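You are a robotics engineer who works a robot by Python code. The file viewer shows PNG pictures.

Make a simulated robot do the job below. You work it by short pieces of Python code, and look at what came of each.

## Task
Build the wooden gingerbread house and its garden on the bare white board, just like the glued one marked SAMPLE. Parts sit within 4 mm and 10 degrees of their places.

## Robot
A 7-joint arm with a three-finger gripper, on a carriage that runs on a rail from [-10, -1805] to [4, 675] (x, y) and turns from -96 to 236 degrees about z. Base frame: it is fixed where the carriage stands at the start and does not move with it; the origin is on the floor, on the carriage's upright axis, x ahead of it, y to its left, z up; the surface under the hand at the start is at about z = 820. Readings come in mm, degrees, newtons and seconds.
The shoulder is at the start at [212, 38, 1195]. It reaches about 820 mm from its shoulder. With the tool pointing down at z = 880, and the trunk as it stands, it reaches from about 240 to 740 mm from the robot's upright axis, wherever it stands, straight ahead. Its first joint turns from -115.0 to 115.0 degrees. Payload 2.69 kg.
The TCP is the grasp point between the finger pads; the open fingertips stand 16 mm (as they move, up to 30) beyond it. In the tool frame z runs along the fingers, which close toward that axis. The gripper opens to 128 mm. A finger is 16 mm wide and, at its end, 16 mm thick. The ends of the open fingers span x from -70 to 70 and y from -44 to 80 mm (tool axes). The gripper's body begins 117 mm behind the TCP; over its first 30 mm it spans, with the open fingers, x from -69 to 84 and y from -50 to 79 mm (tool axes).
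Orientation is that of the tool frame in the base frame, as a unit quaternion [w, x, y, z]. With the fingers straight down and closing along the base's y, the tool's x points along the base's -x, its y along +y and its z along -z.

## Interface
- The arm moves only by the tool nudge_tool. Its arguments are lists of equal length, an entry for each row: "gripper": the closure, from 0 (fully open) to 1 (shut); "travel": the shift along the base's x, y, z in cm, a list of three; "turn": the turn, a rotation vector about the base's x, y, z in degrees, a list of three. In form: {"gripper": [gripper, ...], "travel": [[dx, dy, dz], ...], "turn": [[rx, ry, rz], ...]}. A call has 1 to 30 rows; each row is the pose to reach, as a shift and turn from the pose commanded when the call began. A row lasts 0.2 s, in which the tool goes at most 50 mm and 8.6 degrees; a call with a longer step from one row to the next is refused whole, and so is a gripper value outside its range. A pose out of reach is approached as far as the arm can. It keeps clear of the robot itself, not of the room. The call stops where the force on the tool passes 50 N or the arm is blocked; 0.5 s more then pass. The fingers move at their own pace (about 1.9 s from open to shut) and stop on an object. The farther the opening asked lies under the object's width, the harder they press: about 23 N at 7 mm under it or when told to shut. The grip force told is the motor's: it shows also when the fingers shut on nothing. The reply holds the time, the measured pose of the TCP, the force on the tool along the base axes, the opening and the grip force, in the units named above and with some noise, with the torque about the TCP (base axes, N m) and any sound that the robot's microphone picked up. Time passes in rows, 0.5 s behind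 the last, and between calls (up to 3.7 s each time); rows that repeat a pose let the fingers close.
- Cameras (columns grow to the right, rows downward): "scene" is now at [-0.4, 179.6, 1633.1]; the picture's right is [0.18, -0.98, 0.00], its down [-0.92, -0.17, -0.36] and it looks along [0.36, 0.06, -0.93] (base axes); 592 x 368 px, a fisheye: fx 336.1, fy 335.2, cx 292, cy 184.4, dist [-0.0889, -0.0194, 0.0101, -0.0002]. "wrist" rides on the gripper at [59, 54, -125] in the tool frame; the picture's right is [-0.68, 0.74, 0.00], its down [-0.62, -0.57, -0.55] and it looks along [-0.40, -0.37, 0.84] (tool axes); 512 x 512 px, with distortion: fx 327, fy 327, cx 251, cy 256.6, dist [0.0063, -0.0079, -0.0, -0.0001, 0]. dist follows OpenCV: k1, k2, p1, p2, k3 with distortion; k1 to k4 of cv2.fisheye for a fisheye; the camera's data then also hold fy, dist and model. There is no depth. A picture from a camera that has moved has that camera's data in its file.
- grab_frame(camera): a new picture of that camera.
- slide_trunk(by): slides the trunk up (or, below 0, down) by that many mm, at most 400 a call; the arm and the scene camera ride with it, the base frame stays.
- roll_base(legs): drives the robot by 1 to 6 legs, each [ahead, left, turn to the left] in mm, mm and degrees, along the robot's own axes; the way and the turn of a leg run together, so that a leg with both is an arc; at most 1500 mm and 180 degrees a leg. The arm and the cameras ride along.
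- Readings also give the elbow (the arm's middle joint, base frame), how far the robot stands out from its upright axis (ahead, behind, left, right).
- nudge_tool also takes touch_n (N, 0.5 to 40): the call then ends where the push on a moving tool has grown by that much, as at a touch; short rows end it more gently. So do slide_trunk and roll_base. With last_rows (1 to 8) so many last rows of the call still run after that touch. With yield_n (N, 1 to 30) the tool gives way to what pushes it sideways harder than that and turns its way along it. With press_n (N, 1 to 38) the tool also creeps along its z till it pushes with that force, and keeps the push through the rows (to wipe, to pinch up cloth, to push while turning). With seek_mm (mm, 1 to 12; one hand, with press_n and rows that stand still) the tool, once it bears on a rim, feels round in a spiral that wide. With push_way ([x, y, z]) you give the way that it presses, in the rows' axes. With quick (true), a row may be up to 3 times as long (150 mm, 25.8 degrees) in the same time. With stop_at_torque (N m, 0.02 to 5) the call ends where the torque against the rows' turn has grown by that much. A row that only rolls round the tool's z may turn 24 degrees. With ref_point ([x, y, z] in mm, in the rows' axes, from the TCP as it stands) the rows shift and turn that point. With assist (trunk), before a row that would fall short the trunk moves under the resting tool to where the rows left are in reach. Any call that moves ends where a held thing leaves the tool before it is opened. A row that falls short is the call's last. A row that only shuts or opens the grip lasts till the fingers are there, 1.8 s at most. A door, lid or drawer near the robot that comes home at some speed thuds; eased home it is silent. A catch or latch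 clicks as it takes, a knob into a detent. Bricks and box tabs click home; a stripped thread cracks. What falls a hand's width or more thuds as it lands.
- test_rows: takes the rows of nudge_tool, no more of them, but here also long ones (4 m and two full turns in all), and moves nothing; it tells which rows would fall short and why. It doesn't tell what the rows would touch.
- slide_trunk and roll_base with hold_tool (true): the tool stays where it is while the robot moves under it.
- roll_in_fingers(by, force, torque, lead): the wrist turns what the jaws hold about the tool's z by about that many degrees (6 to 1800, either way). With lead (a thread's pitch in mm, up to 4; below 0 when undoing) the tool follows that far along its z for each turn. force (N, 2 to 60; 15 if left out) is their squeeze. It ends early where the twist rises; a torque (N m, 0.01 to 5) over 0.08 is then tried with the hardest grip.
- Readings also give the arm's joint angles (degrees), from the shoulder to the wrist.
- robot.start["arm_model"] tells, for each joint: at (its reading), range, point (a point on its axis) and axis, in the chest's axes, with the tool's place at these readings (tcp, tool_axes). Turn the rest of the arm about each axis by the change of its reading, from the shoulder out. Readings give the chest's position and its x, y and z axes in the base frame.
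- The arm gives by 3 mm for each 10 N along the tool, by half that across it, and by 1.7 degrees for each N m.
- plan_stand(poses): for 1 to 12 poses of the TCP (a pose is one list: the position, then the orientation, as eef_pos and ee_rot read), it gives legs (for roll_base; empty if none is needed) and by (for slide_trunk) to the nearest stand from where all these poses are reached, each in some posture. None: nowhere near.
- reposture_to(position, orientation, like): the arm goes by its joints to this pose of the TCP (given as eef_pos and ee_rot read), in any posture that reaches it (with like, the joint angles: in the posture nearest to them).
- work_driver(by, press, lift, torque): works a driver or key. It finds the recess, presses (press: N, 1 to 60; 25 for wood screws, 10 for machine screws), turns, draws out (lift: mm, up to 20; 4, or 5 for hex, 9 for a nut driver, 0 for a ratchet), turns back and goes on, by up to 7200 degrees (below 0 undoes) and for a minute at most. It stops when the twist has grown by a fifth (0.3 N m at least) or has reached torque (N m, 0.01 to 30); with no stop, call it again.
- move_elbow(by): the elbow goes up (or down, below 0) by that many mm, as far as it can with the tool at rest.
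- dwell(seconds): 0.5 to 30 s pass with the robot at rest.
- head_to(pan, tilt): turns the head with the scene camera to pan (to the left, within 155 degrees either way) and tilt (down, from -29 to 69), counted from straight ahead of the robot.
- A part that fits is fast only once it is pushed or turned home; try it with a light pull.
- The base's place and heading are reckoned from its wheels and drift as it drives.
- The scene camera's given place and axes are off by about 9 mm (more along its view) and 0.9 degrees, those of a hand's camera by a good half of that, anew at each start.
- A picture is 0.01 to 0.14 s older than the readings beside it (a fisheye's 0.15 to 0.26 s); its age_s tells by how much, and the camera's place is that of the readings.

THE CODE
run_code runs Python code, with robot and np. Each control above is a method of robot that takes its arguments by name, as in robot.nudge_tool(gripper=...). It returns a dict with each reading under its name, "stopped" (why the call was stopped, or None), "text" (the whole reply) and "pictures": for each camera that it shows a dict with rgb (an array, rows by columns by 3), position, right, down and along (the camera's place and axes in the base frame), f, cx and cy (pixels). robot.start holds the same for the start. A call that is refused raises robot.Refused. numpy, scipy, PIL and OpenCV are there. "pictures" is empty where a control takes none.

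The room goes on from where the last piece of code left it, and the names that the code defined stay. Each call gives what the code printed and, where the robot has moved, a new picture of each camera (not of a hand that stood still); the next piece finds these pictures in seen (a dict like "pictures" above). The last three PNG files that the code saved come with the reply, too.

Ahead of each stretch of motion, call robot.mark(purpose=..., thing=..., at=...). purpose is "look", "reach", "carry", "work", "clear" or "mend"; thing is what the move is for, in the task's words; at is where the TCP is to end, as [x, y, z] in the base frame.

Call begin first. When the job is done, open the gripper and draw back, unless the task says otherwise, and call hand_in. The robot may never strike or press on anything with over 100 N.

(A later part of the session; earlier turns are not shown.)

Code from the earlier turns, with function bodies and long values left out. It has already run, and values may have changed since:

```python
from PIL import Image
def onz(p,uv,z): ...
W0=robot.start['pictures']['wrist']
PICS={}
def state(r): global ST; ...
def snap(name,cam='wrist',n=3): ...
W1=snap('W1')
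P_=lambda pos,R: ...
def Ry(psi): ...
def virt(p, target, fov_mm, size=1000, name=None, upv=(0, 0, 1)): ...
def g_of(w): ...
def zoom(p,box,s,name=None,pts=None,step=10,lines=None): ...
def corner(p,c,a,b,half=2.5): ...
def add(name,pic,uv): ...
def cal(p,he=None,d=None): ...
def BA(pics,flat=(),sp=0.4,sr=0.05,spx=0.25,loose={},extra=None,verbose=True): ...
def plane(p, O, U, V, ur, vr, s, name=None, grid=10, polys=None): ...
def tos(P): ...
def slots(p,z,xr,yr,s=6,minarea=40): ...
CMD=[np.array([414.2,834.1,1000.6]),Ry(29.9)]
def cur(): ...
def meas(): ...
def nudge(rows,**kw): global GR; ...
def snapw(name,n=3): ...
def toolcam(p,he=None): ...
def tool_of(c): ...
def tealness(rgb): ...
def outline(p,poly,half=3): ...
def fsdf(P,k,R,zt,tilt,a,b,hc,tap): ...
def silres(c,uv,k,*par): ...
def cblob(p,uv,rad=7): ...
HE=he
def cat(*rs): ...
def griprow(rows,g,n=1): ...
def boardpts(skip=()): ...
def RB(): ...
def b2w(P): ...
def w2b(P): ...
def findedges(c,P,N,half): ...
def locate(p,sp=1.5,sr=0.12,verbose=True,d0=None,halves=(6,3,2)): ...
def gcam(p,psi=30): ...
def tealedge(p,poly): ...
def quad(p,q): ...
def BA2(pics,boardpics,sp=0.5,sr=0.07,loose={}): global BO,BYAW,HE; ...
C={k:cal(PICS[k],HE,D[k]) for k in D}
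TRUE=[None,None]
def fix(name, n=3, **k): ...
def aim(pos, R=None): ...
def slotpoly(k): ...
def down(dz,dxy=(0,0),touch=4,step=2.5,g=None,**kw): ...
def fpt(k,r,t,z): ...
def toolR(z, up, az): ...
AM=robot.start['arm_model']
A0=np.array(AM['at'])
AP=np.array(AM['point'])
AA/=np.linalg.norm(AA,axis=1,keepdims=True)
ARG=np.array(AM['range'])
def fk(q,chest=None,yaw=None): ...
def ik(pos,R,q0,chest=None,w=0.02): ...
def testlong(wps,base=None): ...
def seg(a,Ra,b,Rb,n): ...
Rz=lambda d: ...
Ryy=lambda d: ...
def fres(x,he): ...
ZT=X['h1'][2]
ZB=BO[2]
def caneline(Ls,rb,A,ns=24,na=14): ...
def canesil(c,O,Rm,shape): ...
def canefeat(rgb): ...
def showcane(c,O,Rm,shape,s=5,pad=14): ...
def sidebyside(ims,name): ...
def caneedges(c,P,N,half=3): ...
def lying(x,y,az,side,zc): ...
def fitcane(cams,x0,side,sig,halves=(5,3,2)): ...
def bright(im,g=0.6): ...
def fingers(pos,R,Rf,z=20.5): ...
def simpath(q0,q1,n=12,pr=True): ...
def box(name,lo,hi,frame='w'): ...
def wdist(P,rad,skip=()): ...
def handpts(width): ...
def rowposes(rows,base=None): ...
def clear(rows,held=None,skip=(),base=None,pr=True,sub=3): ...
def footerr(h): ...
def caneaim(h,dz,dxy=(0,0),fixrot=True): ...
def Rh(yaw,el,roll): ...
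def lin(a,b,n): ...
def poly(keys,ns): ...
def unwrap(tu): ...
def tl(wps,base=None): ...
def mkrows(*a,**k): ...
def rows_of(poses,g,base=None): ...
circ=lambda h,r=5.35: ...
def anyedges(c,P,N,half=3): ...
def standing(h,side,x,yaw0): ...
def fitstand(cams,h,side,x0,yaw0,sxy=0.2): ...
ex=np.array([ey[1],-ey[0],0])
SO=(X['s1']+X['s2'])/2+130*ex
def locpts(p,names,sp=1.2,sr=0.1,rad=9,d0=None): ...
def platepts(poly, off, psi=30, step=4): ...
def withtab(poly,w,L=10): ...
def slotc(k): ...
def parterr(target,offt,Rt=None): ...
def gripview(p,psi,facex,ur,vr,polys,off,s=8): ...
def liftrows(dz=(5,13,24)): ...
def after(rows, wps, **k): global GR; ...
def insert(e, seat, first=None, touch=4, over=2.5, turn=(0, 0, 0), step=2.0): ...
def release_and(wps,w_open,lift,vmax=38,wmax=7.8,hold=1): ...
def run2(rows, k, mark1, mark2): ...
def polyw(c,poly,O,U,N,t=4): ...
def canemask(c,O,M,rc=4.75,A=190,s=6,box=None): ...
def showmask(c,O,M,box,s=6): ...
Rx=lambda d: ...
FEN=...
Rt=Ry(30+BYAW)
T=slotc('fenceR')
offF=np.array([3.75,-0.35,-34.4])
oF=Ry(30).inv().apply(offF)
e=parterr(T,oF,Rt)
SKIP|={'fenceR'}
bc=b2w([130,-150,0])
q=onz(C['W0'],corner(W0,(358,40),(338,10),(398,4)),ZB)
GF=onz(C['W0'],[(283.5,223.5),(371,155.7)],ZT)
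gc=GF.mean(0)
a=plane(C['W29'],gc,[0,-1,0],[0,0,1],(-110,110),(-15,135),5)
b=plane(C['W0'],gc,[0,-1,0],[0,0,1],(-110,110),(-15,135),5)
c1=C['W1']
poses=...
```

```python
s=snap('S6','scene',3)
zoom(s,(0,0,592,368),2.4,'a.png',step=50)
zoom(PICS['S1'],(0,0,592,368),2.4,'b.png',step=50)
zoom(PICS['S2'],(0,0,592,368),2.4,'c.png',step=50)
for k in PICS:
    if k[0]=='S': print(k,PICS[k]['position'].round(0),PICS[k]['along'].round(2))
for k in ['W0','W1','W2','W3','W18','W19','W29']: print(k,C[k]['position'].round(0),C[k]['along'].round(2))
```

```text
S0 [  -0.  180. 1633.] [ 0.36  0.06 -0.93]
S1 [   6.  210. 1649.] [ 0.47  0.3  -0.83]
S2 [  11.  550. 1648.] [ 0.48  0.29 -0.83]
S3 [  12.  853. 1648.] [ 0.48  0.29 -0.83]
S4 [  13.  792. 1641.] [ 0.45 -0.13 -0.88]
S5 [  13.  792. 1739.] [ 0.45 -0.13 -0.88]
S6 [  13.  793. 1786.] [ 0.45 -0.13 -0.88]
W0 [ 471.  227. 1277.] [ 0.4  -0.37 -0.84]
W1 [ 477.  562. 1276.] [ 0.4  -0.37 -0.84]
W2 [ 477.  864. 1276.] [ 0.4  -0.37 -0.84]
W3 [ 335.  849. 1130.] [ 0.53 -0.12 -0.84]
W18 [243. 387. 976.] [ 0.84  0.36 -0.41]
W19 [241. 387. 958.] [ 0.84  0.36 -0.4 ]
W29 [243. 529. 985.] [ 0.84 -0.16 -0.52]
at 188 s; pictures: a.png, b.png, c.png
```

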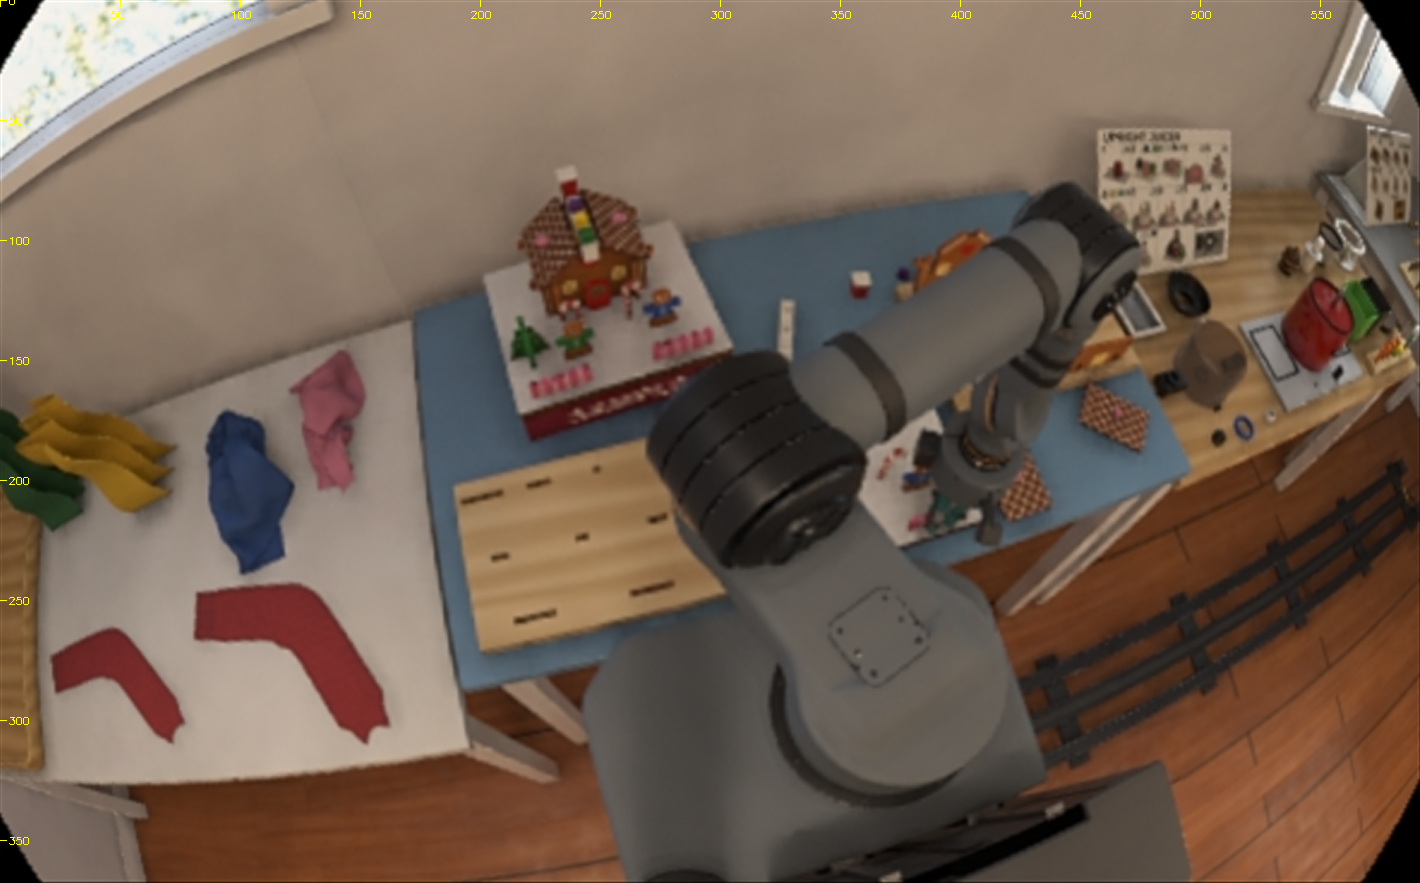

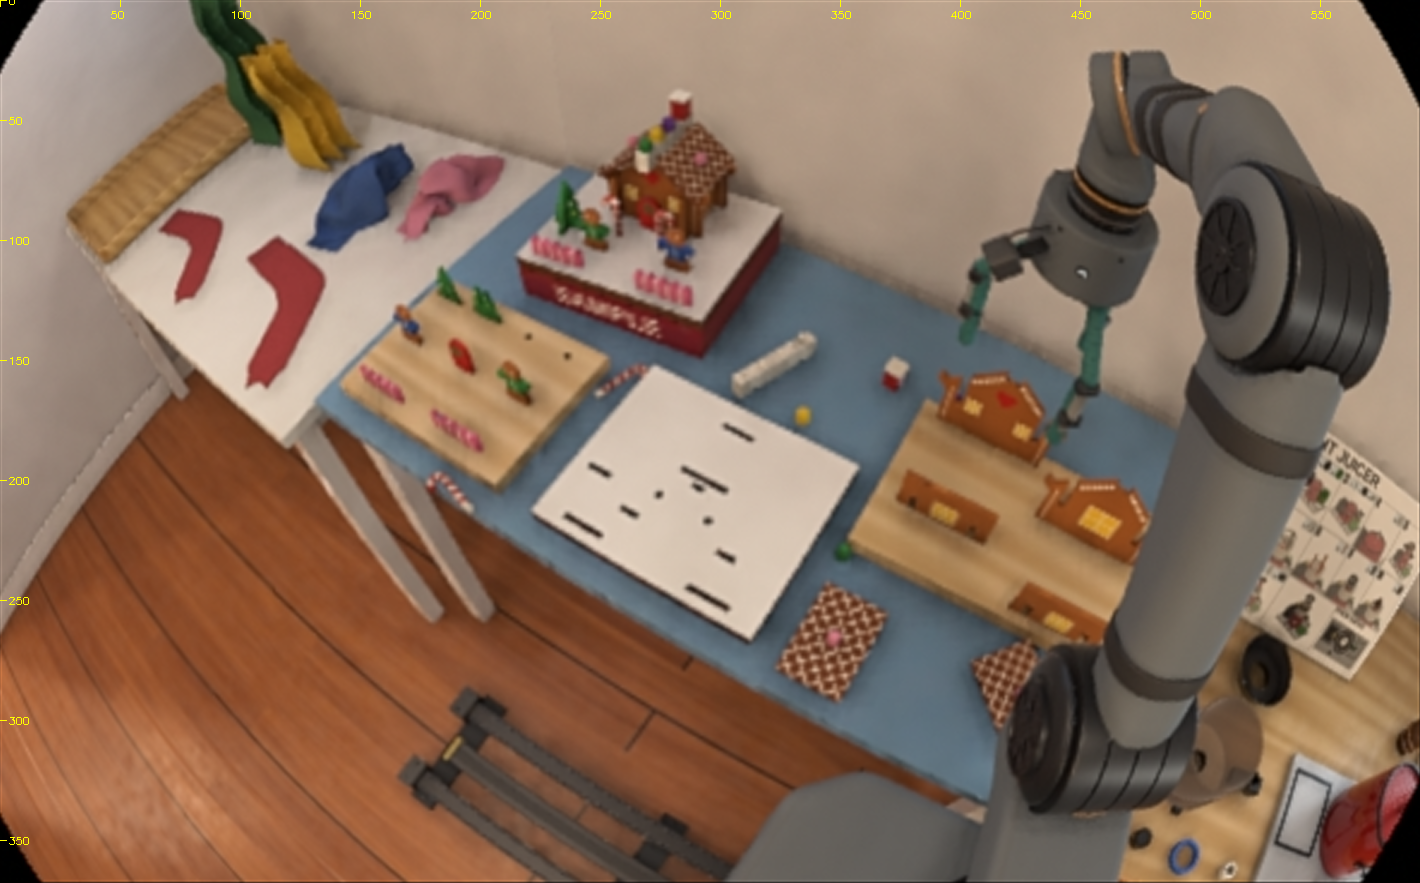

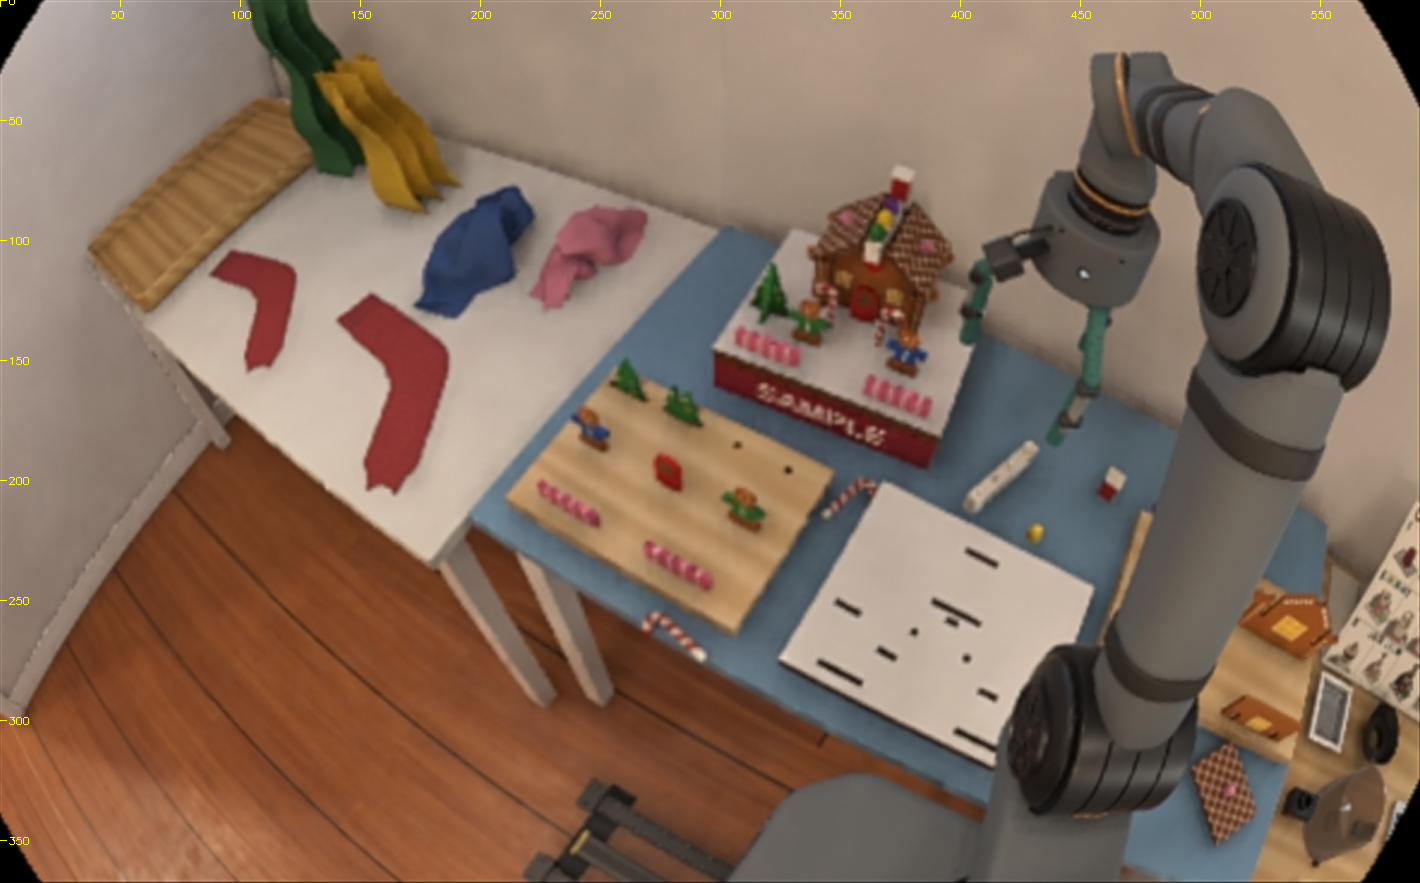

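```python
HC=b2w([55,0,0]); print(HC)
PP={'bg':([598.7,19,966],Ry(30)),'bgp':(b2w([98.75,0,118]),Ry(210)),'fg':([668.3,186.5,966],Ry(30)),'fgp':(b2w([11.25,0,118]),Ry(30)),
'w1':([528,198,915],Ry(30)),'w2':([467,18,915],Ry(30)),'wl':(b2w([55,59,90]),Ry(-60)),'wr':(b2w([55,-59,90]),Ry(120)),
'ridge':([634,488,855],Ry(-81)),'rp':(b2w([55,0,160]),Ry(-60)),'r1':([342,238,857],Ry(30)),'r2':([377,17,857],Ry(78)),
'rl':(b2w([55,62,130]),Rx(-40)*Ry(30)),'rr':(b2w([55,-62,130]),Rx(40)*Ry(30)),
'ye':([591,416,851],Ry(30)),'gr':([444.5,285,851],Ry(30)),'pu':([724,254,851],Ry(30)),'ch':([710,336,865],Ry(30)),'top':(b2w([55,0,220]),Ry(30))}
def ps_(keys):
    r=robot.plan_stand(poses=[P_(*PP[k]) for k in keys]); print(keys,'->',r['text'].replace('\n',' | '))
ps_(['bg','bgp','fg','fgp','w1','w2','wl','wr'])
ps_(['ridge','rp','r1','r2','rl','rr'])
ps_(['ye','gr','pu','ch','top'])
ps_(['bg','bgp','fg','w2','wl','ridge','r1','r2','rl','rr','pu','ch'])
print(ARG)
```

```text
[477.45549559 468.36500353 841.9045976 ]
['bg', 'bgp', 'fg', 'fgp', 'w1', 'w2', 'wl', 'wr'] -> legs: [[2.0, -451.5, 0.0]] | by: -100.0
['ridge', 'rp', 'r1', 'r2', 'rl', 'rr'] -> legs: [[1.4, -296.0, 0.0]] | by: -100.0
['ye', 'gr', 'pu', 'ch', 'top'] -> legs: [[1.4, -296.0, 0.0], [0.0, 0.0, -15.0]] | by: -200.0
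['bg', 'bgp', 'fg', 'w2', 'wl', 'ridge', 'r1', 'r2', 'rl', 'rr', 'pu', 'ch'] -> legs: None | by: None
[[-112.  112.]
 [-135.  135.]
 [ -18.  155.]
 [   2.  147.]
 [-164.  164.]
 [-164.  164.]
 [-172.  172.]]
at 188 s; pictures: scene, wrist
```

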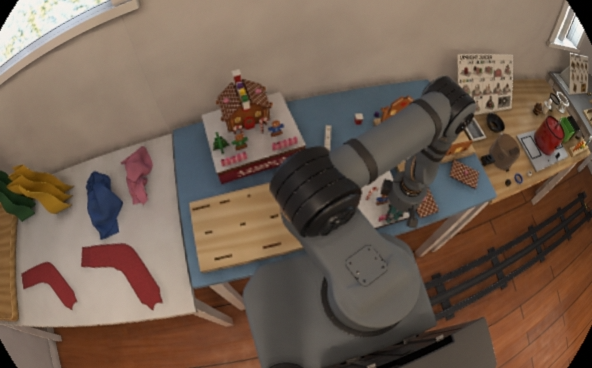

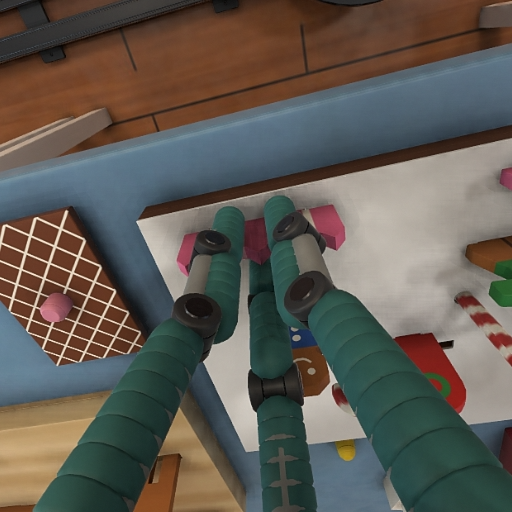

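```python
print(AP.round(0),AA.round(2),A0,AM['tcp'])
def follow(poses,q,chest,n=8,pr=True):
    p0,R0,_=fk(q,chest); out=[]
    for nm,(p,R) in poses:
        worst=0
        for pp,RR_ in seg(p0,R0,np.array(p,float),R,n):
            q,e=ik(pp,RR_,q,chest); worst=max(worst,e)
        p0,R0=np.array(p,float),R; out.append((nm,q.copy(),worst))
        if pr: print('  ',nm,q.round(0),round(worst,1),'elbow',fk(q,chest)[2][3].round(0))
    return out
q=np.array(ST['joint angles'],float)
for ch in ([2,200,1262],[2,250,1215],[2,290,1180]):
    print(ch)
    follow([('hi',([520,ch[1]-200,1080],Ry(30))),('bg',PP['bg']),('mid',([560,250,1060],Ry(120))),('bgp',PP['bgp']),('mid',([560,250,1060],Ry(120))),('fg',PP['fg']),('fgp',PP['fgp']),('w1',PP['w1']),('wl',PP['wl']),('w2',PP['w2']),('wr',PP['wr'])],q,ch)
```

```text
[[  60.    0. -100.]
 [ 212.   38.  -20.]
 [ 212.   38.    0.]
 [ 322.   84.  264.]
 [ 398.  116.  269.]
 [ 534.  174.  212.]
 [ 534.  174.  142.]] [[ 0.    0.   -1.  ]
 [ 0.    0.   -1.  ]
 [-0.39  0.92  0.  ]
 [-0.39  0.92  0.  ]
 [ 0.86  0.36 -0.36]
 [ 0.01  0.87 -0.5 ]
 [ 0.    0.   -1.  ]] [-14.09  -8.77  17.33  94.05 -23.22  81.23  -0.36] [533.8, 173.8, -68.5]
[2, 200, 1262]
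   hi [-23.  62.  36.  91. -17.  62. -86.] 0.0 elbow [ 360.  132. 1473.]
   bg [-21.  52.  58.  76. -14.  54. -75.] 0.0 elbow [ 434.  118. 1382.]
   mid [ -37.   44.   33.  102.  -14.   51. -140.] 0.0 elbow [ 374.  272. 1483.]
   bgp [  10.  -56.   54.   89.  -14.   42. -172.] 10.7 elbow [ 392.  351. 1404.]
   mid [  27.  -46.   34.  101.  -14.   52. -115.] 0.0 elbow [ 381.  189. 1480.]
   fg [ 19. -24.  59.  74. -15.  55. -40.] 0.0 elbow [ 474.  170. 1379.]
   fgp [  4. -57.  45. 111.  -7.  27.  16.] 0.0 elbow [ 357.  369. 1439.]
   w1 [ 31. -45.  52. 113.  -4.  17. -21.] 0.0 elbow [ 437.  176. 1411.]
   wl [ -8. -42.  55.  95.  -9.  35. 101.] 0.0 elbow [ 383.  415. 1396.]
   w2 [ 52. -43.  50. 121.  -3.  11. -43.] 0.0 elbow [ 396.   31. 1419.]
   wr [ 15. -60.  51. 107.  -6.  25. -83.] 0.0 elbow [ 391.  327. 1415.]
[2, 250, 1215]
   hi [-20.  59.  31.  88. -20.  72. -89.] 0.0 elbow [ 349.  189. 1442.]
   bg [-14.  48.  55.  70. -18.  65. -82.] 0.0 elbow [ 425.  139. 1351.]
   mid [ -30.   42.   27.  100.  -17.   62. -149.] 0.0 elbow [ 358.  293. 1454.]
   bgp [  15.  -58.   43.   99.  -16.   42. -172.] 20.0 elbow [ 376.  360. 1400.]
   mid [  36.  -51.   30.   96.  -17.   64. -123.] 3.3 elbow [ 356.  198. 1446.]
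   fg [ 27. -29.  55.  70. -18.  65. -46.] 0.0 elbow [ 457.  182. 1350.]
   fgp [ 19. -70.  37. 112.  -9.  36.  11.] 0.0 elbow [ 338.  353. 1422.]
   w1 [ 44. -54.  45. 110.  -7.  29. -28.] 0.0 elbow [ 400.  177. 1392.]
   wl [  9. -59.  48.  97. -11.  41.  99.] 0.0 elbow [ 371.  403. 1381.]
   w2 [ 63. -48.  44. 113.  -7.  26. -52.] 0.0 elbow [ 349.   50. 1397.]
   wr [ 29. -70.  43. 108.  -8.  33. -88.] 0.0 elbow [ 368.  317. 1400.]
[2, 290, 1180]
   hi [-18.  56.  28.  84. -23.  80. -91.] 0.0 elbow [ 341.  233. 1417.]
   bg [ -7.  43.  54.  63. -21.  74. -88.] 0.0 elbow [ 420.  154. 1320.]
   mid [ -24.   39.   24.   96.  -19.   70. -155.] 0.0 elbow [ 350.  310. 1428.]
   bgp [  19.  -60.   36.  105.  -19.   43. -172.] 29.5 elbow [ 358.  367. 1393.]
   mid [  37.  -46.   26.   93.  -20.   71. -131.] 14.3 elbow [ 342.  217. 1423.]
   fg [ 27. -24.  52.  67. -20.  71. -53.] 0.0 elbow [ 448.  200. 1329.]
   fgp [ 19. -65.  28. 119. -10.  38.   6.] 0.0 elbow [ 326.  357. 1417.]
   w1 [ 43. -47.  39. 112.  -9.  34. -36.] 0.0 elbow [ 383.  191. 1381.]
   wl [  7. -53.  38. 107. -10.  40.  95.] 0.0 elbow [ 363.  413. 1383.]
   w2 [ 62. -41.  40. 110.  -9.  35. -61.] 0.0 elbow [ 330.   73. 1379.]
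   wr [ 31. -68.  36. 113.  -9.  36. -94.] 0.0 elbow [ 354.  321. 1393.]
at 188 s; pictures: none, as the robot has not moved
```

```python
CMD[0]=TRUE[0].copy()
box('gableB',[595,-72,848],[610,110,976]); box('wall2',[464,-45,848],[478,82,920])
wps=[([335,386,990],Ry(15),g_of(32)),([598,402,1190],Ry(-90),g_of(40))]
rows,k=release_and(wps,27,48,hold=0)
print(len(rows['gripper']),k)
clear(rows,skip=('fenceR',))
print(robot.test_rows(**rows)['text'])
```

```text
22 5
clearance [(6.2, 'board', 'finger1'), (8.2, 'board', 'finger1'), 16, 16, 21, 17, 20, 43, 63, 77, 91, 106, 121, 136, 153, 172, 193, 206, 206, 208, 213, 218]
every row is in reach
at 188 s; pictures: scene, wrist
```

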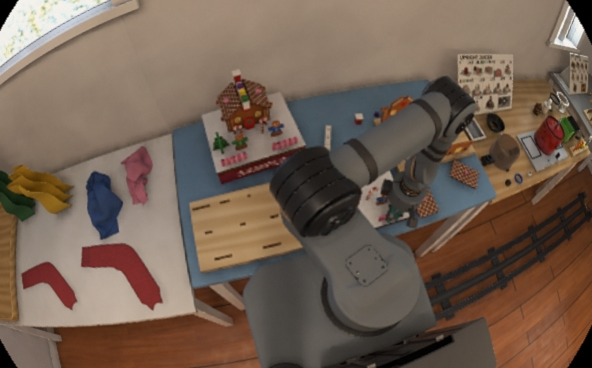

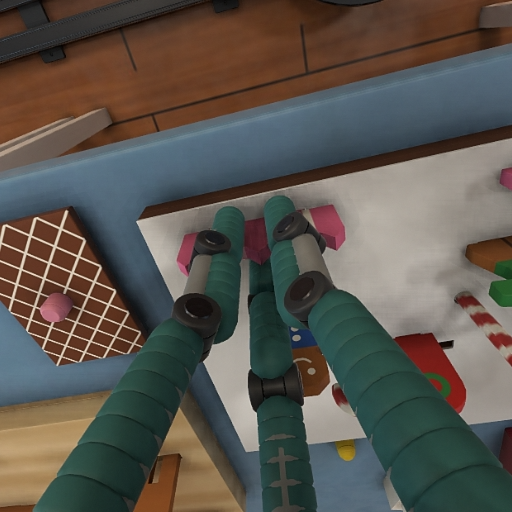

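```python
r=run2(rows,k,dict(purpose='clear',thing='right fence',at=[306,385,924]),dict(purpose='reach',thing='back gable',at=[598,19,966]))
c=fix('W69')
zoom(PICS['W69'],(0,0,512,512),2,'a.png',step=50)
```

```text
t 189.2 pos [305.7, 382.9, 924.2] rotvec vs down [-0.3 -0.3 29.4] F [0.6, -1.1, 0.6] T [0.01, -0.03, 0.02] w 27.2 gf 0.0 J [-15.8, 88.5, 67.7, 113.0, -13.6, -1.2, -88.6] STOP: None
    ["joints allow a turn about the tool's z of: [360.0, -230.0]"]
    meas-plan [-0.6 -2.1  0.6] [-0.2 -0.4  0. ]
t 193.5 pos [598.4, 399.6, 1190.1] rotvec vs down [ -0.4   0.3 -89.8] F [0.3, 0.4, 0.4] T [0.01, 0.03, 0.02] w 39.2 gf 0.0 J [-1.3, 33.4, 44.2, 71.7, -21.7, 75.9, 36.2] STOP: None
    ["joints allow a turn about the tool's z of: [150.0, -220.0]"]
    meas-plan [ 0.4 -2.4  0.1] [-0.1  0.4  0.2]
W69 cam in tool (meas, cmd) [  59.5   54.3 -124.7] [  57.4   55.4 -124.3]
locate: n 177 mad 0.06 d [ 0.04  0.1   1.13 -0.01 -0.05 -0.   -0.11] tool [ 598.12  400.16 1190.66] [ -0.42   0.2  -89.96]
at 193 s; pictures: scene, wrist, a.png
```

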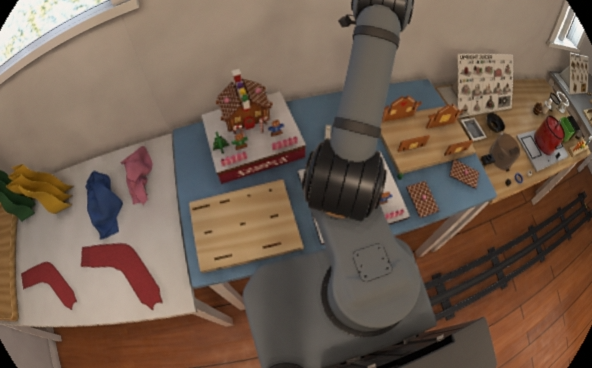

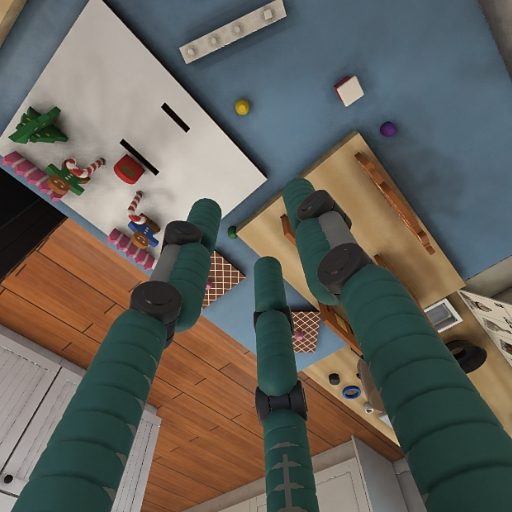

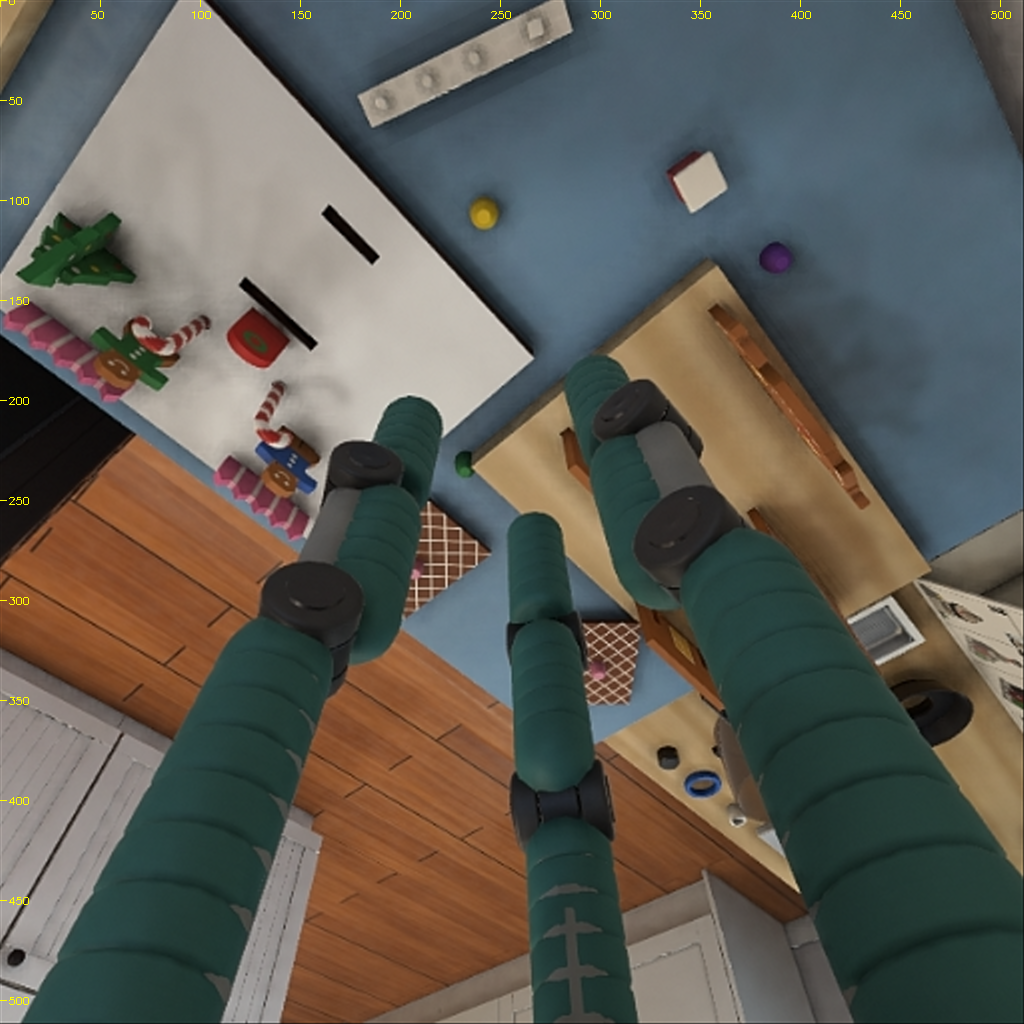

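```python
robot.mark(purpose='reach',thing='back gable',at=[598,19,966])
r=state(robot.roll_base(legs=[[1.7,-383,0]])); print(r['text'])
CMD[0],CMD[1]=meas()
p=snapw('W70'); zoom(p,(0,0,512,512),2,'a.png',step=50)
s=snap('S7','scene',3); zoom(s,(100,40,500,340),3,'b.png',step=50)
```

```text
time: 196.3
eef_pos: [595.1, 13.2, 1191.3]
ee_rot: [-0.001, 0.707, 0.707, -0.003]
ft_force: [0.5, 0.1, -0.1]
wrist_torque: [0.06, -0.02, -0.04]
width: 39.2
grip_force: 0.0
joint angles: [-1.4, 33.5, 44.1, 71.8, -21.6, 75.8, 36.1]
elbow: [408.9, 136.4, 1540.2]
trunk travel left (down, up): [-976.0, 14.0]
robot x, y, heading: [3.1, 257.8, -0.6]
stands out: [675.0, 219.0, 629.0, 2272.0]
chest position: [1.6, 255.8, 1358.2]
chest axes: [[0.9999, -0.0114, 0.0], [0.0114, 0.9999, 0.0006], [0.0, -0.0006, 1.0]]
head pan, tilt: [-15.0, 61.9]
W70 cam in tool (meas, cmd) [  59.1   55.4 -124.1] [  59.1   55.4 -124.1]
at 196 s; pictures: scene, wrist, a.png, b.png
```

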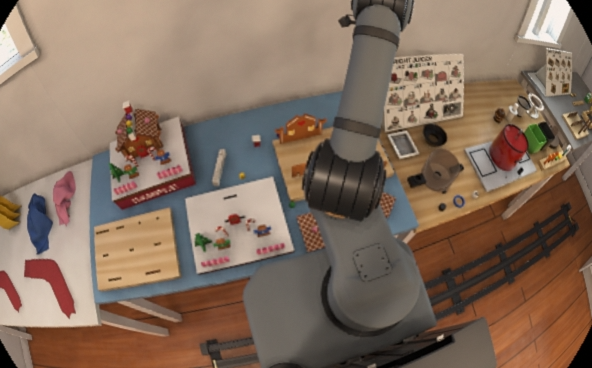

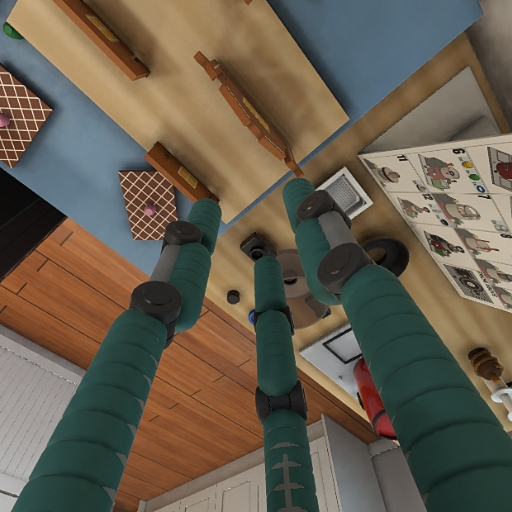

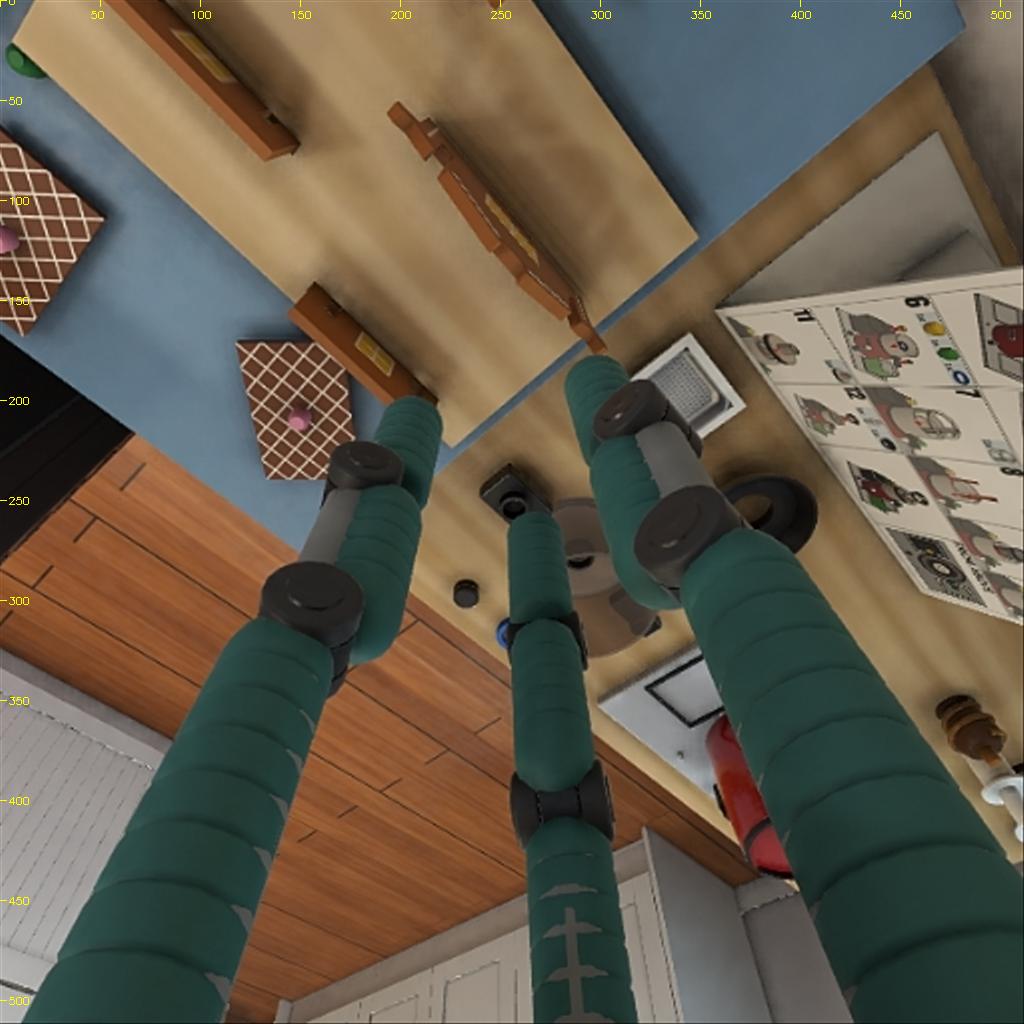

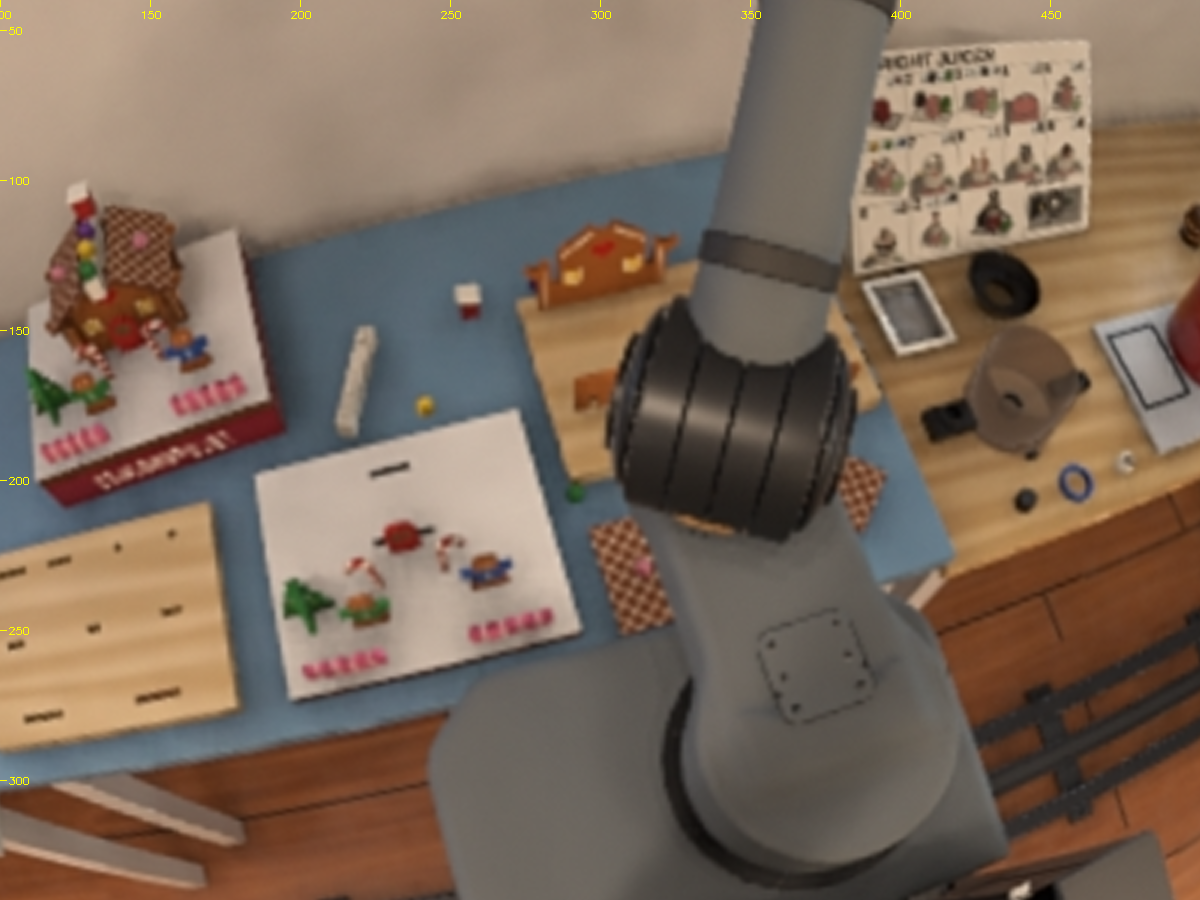

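```python
c=cal(PICS['W70'],HE); C['W70']=c
GABh=[(75.5,0),(75.5,60),(76,73),(60.2,86),(60.2,42),(50.8,42),(50.8,94),(9.5,128),(9.5,118)]
GAB=GABh+[(-u,h) for u,h in GABh[::-1]]
L=polyw(c,GAB,np.array([602.5,19,ZT]),np.array([0,1.,0]),np.array([1.,0,0]))
zoom(c,(170,30,330,200),6,'a.png',lines=L)
robot.mark(purpose='reach',thing='back gable',at=[598,19,966])
r=state(robot.slide_trunk(by=-158)); print(r['text']); CMD[0],CMD[1]=meas()
p=snapw('W71'); c=cal(p,HE); C['W71']=c
L=polyw(c,GAB,np.array([602.5,19,ZT]),np.array([0,1.,0]),np.array([1.,0,0]))
zoom(c,(0,0,512,400),2.4,'b.png',lines=L,step=50)
```

```text
time: 198.8
eef_pos: [594.6, 14.7, 1034.0]
ee_rot: [-0.001, 0.707, 0.707, -0.004]
ft_force: [-0.8, 0.0, -1.1]
wrist_torque: [0.02, 0.04, 0.01]
width: 39.2
grip_force: 0.0
joint angles: [-1.3, 33.4, 44.0, 71.8, -21.7, 75.9, 36.0]
elbow: [406.1, 134.5, 1380.9]
trunk travel left (down, up): [-818.0, 172.0]
robot x, y, heading: [3.1, 257.5, -0.5]
stands out: [675.0, 219.0, 629.0, 2272.0]
chest position: [0.9, 256.1, 1201.4]
chest axes: [[0.9999, -0.0113, 0.0001], [0.0113, 0.9999, 0.0], [-0.0001, 0.0, 1.0]]
head pan, tilt: [-15.0, 61.9]
W71 cam in tool (meas, cmd) [  58.1   54.9 -124.2] [  58.1   54.9 -124.2]
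at 199 s; pictures: scene, wrist, a.png, b.png
```

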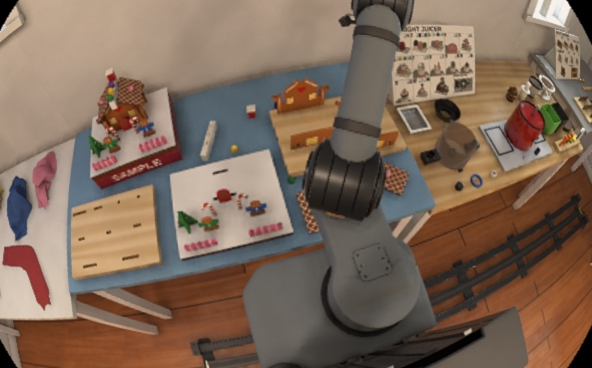

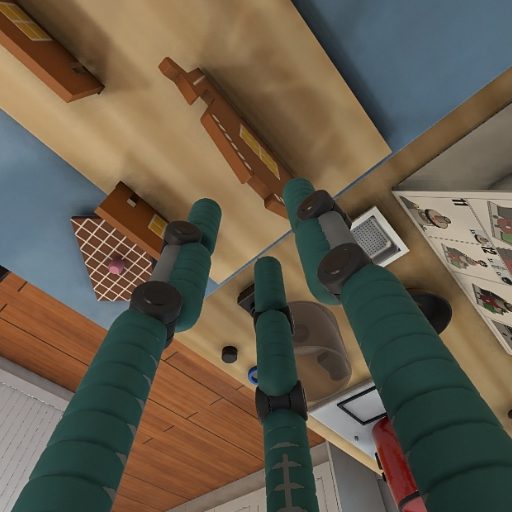

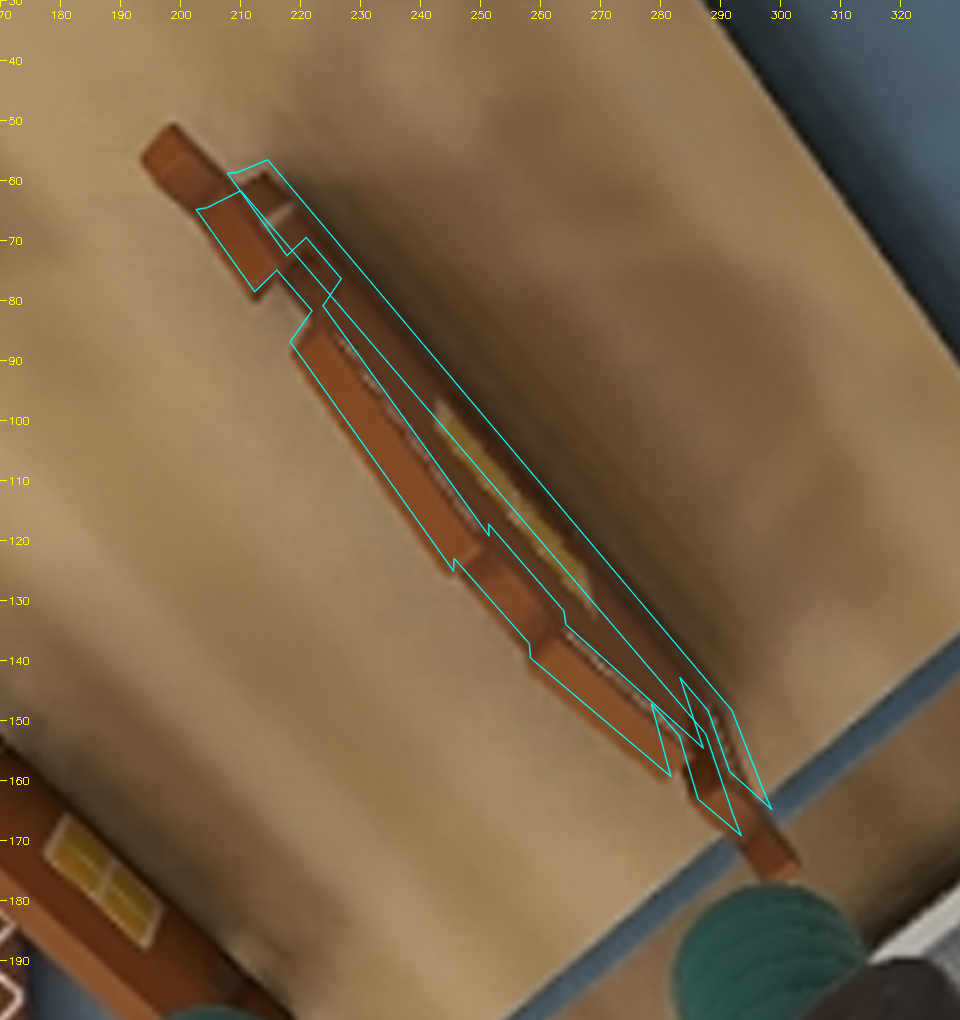

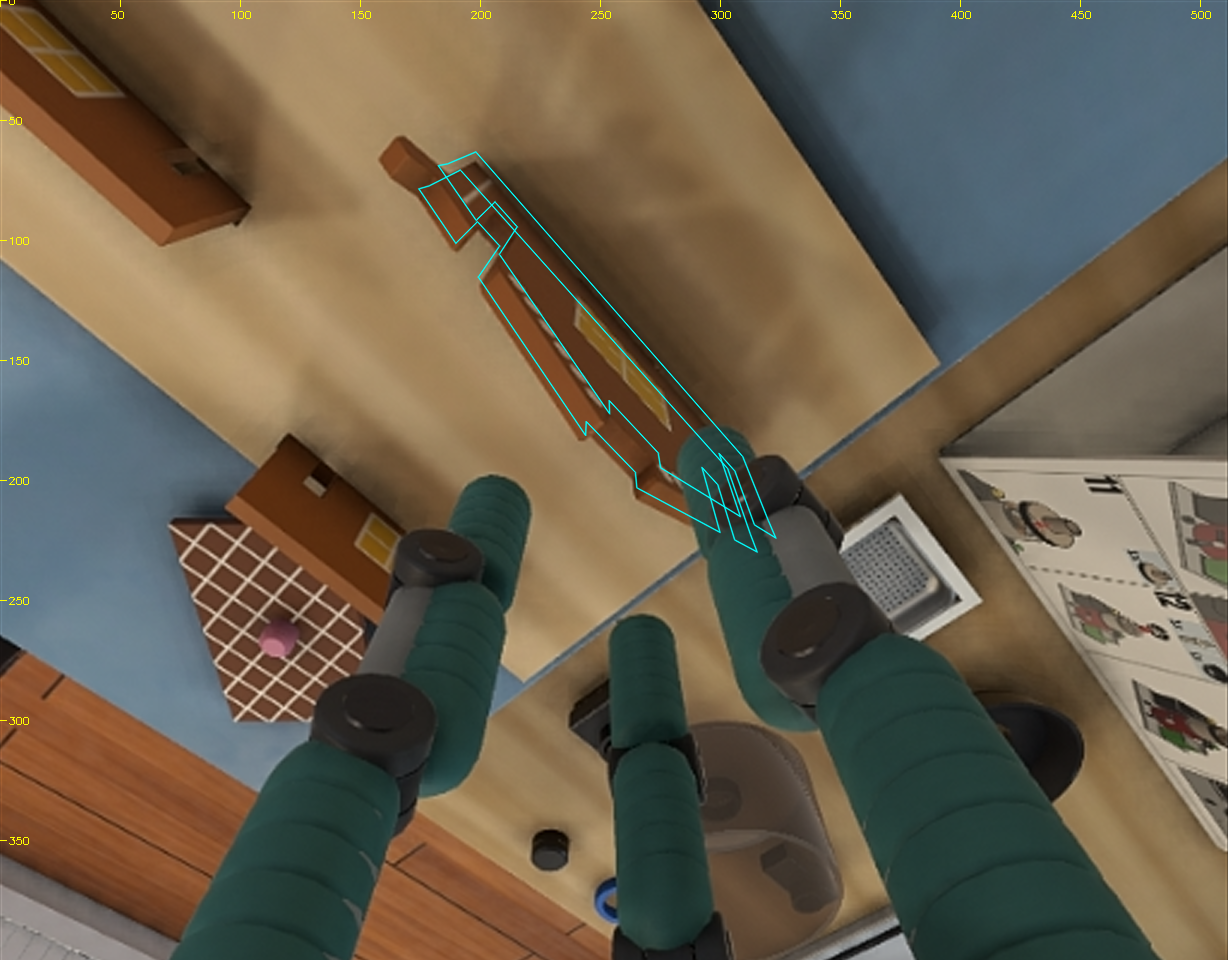

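```python
c=C['W71']
im=zoom(c,(150,45,300,225),6,None,step=10); Image.fromarray(bright(im,0.75)).save('a.png')
c0=C['W0']; plane(c0,[598.5,19,ZT],[0,-1,0],[0,0,1],(-100,100),(-10,140),5,'b.png',polys=[GAB])
plane(C['W0'],[668,186.5,ZT],[0,-1,0],[0,0,1],(-100,100),(-10,140),5,'c.png',polys=[GAB])
```

```text
at 199 s; pictures: a.png, b.png, c.png
```

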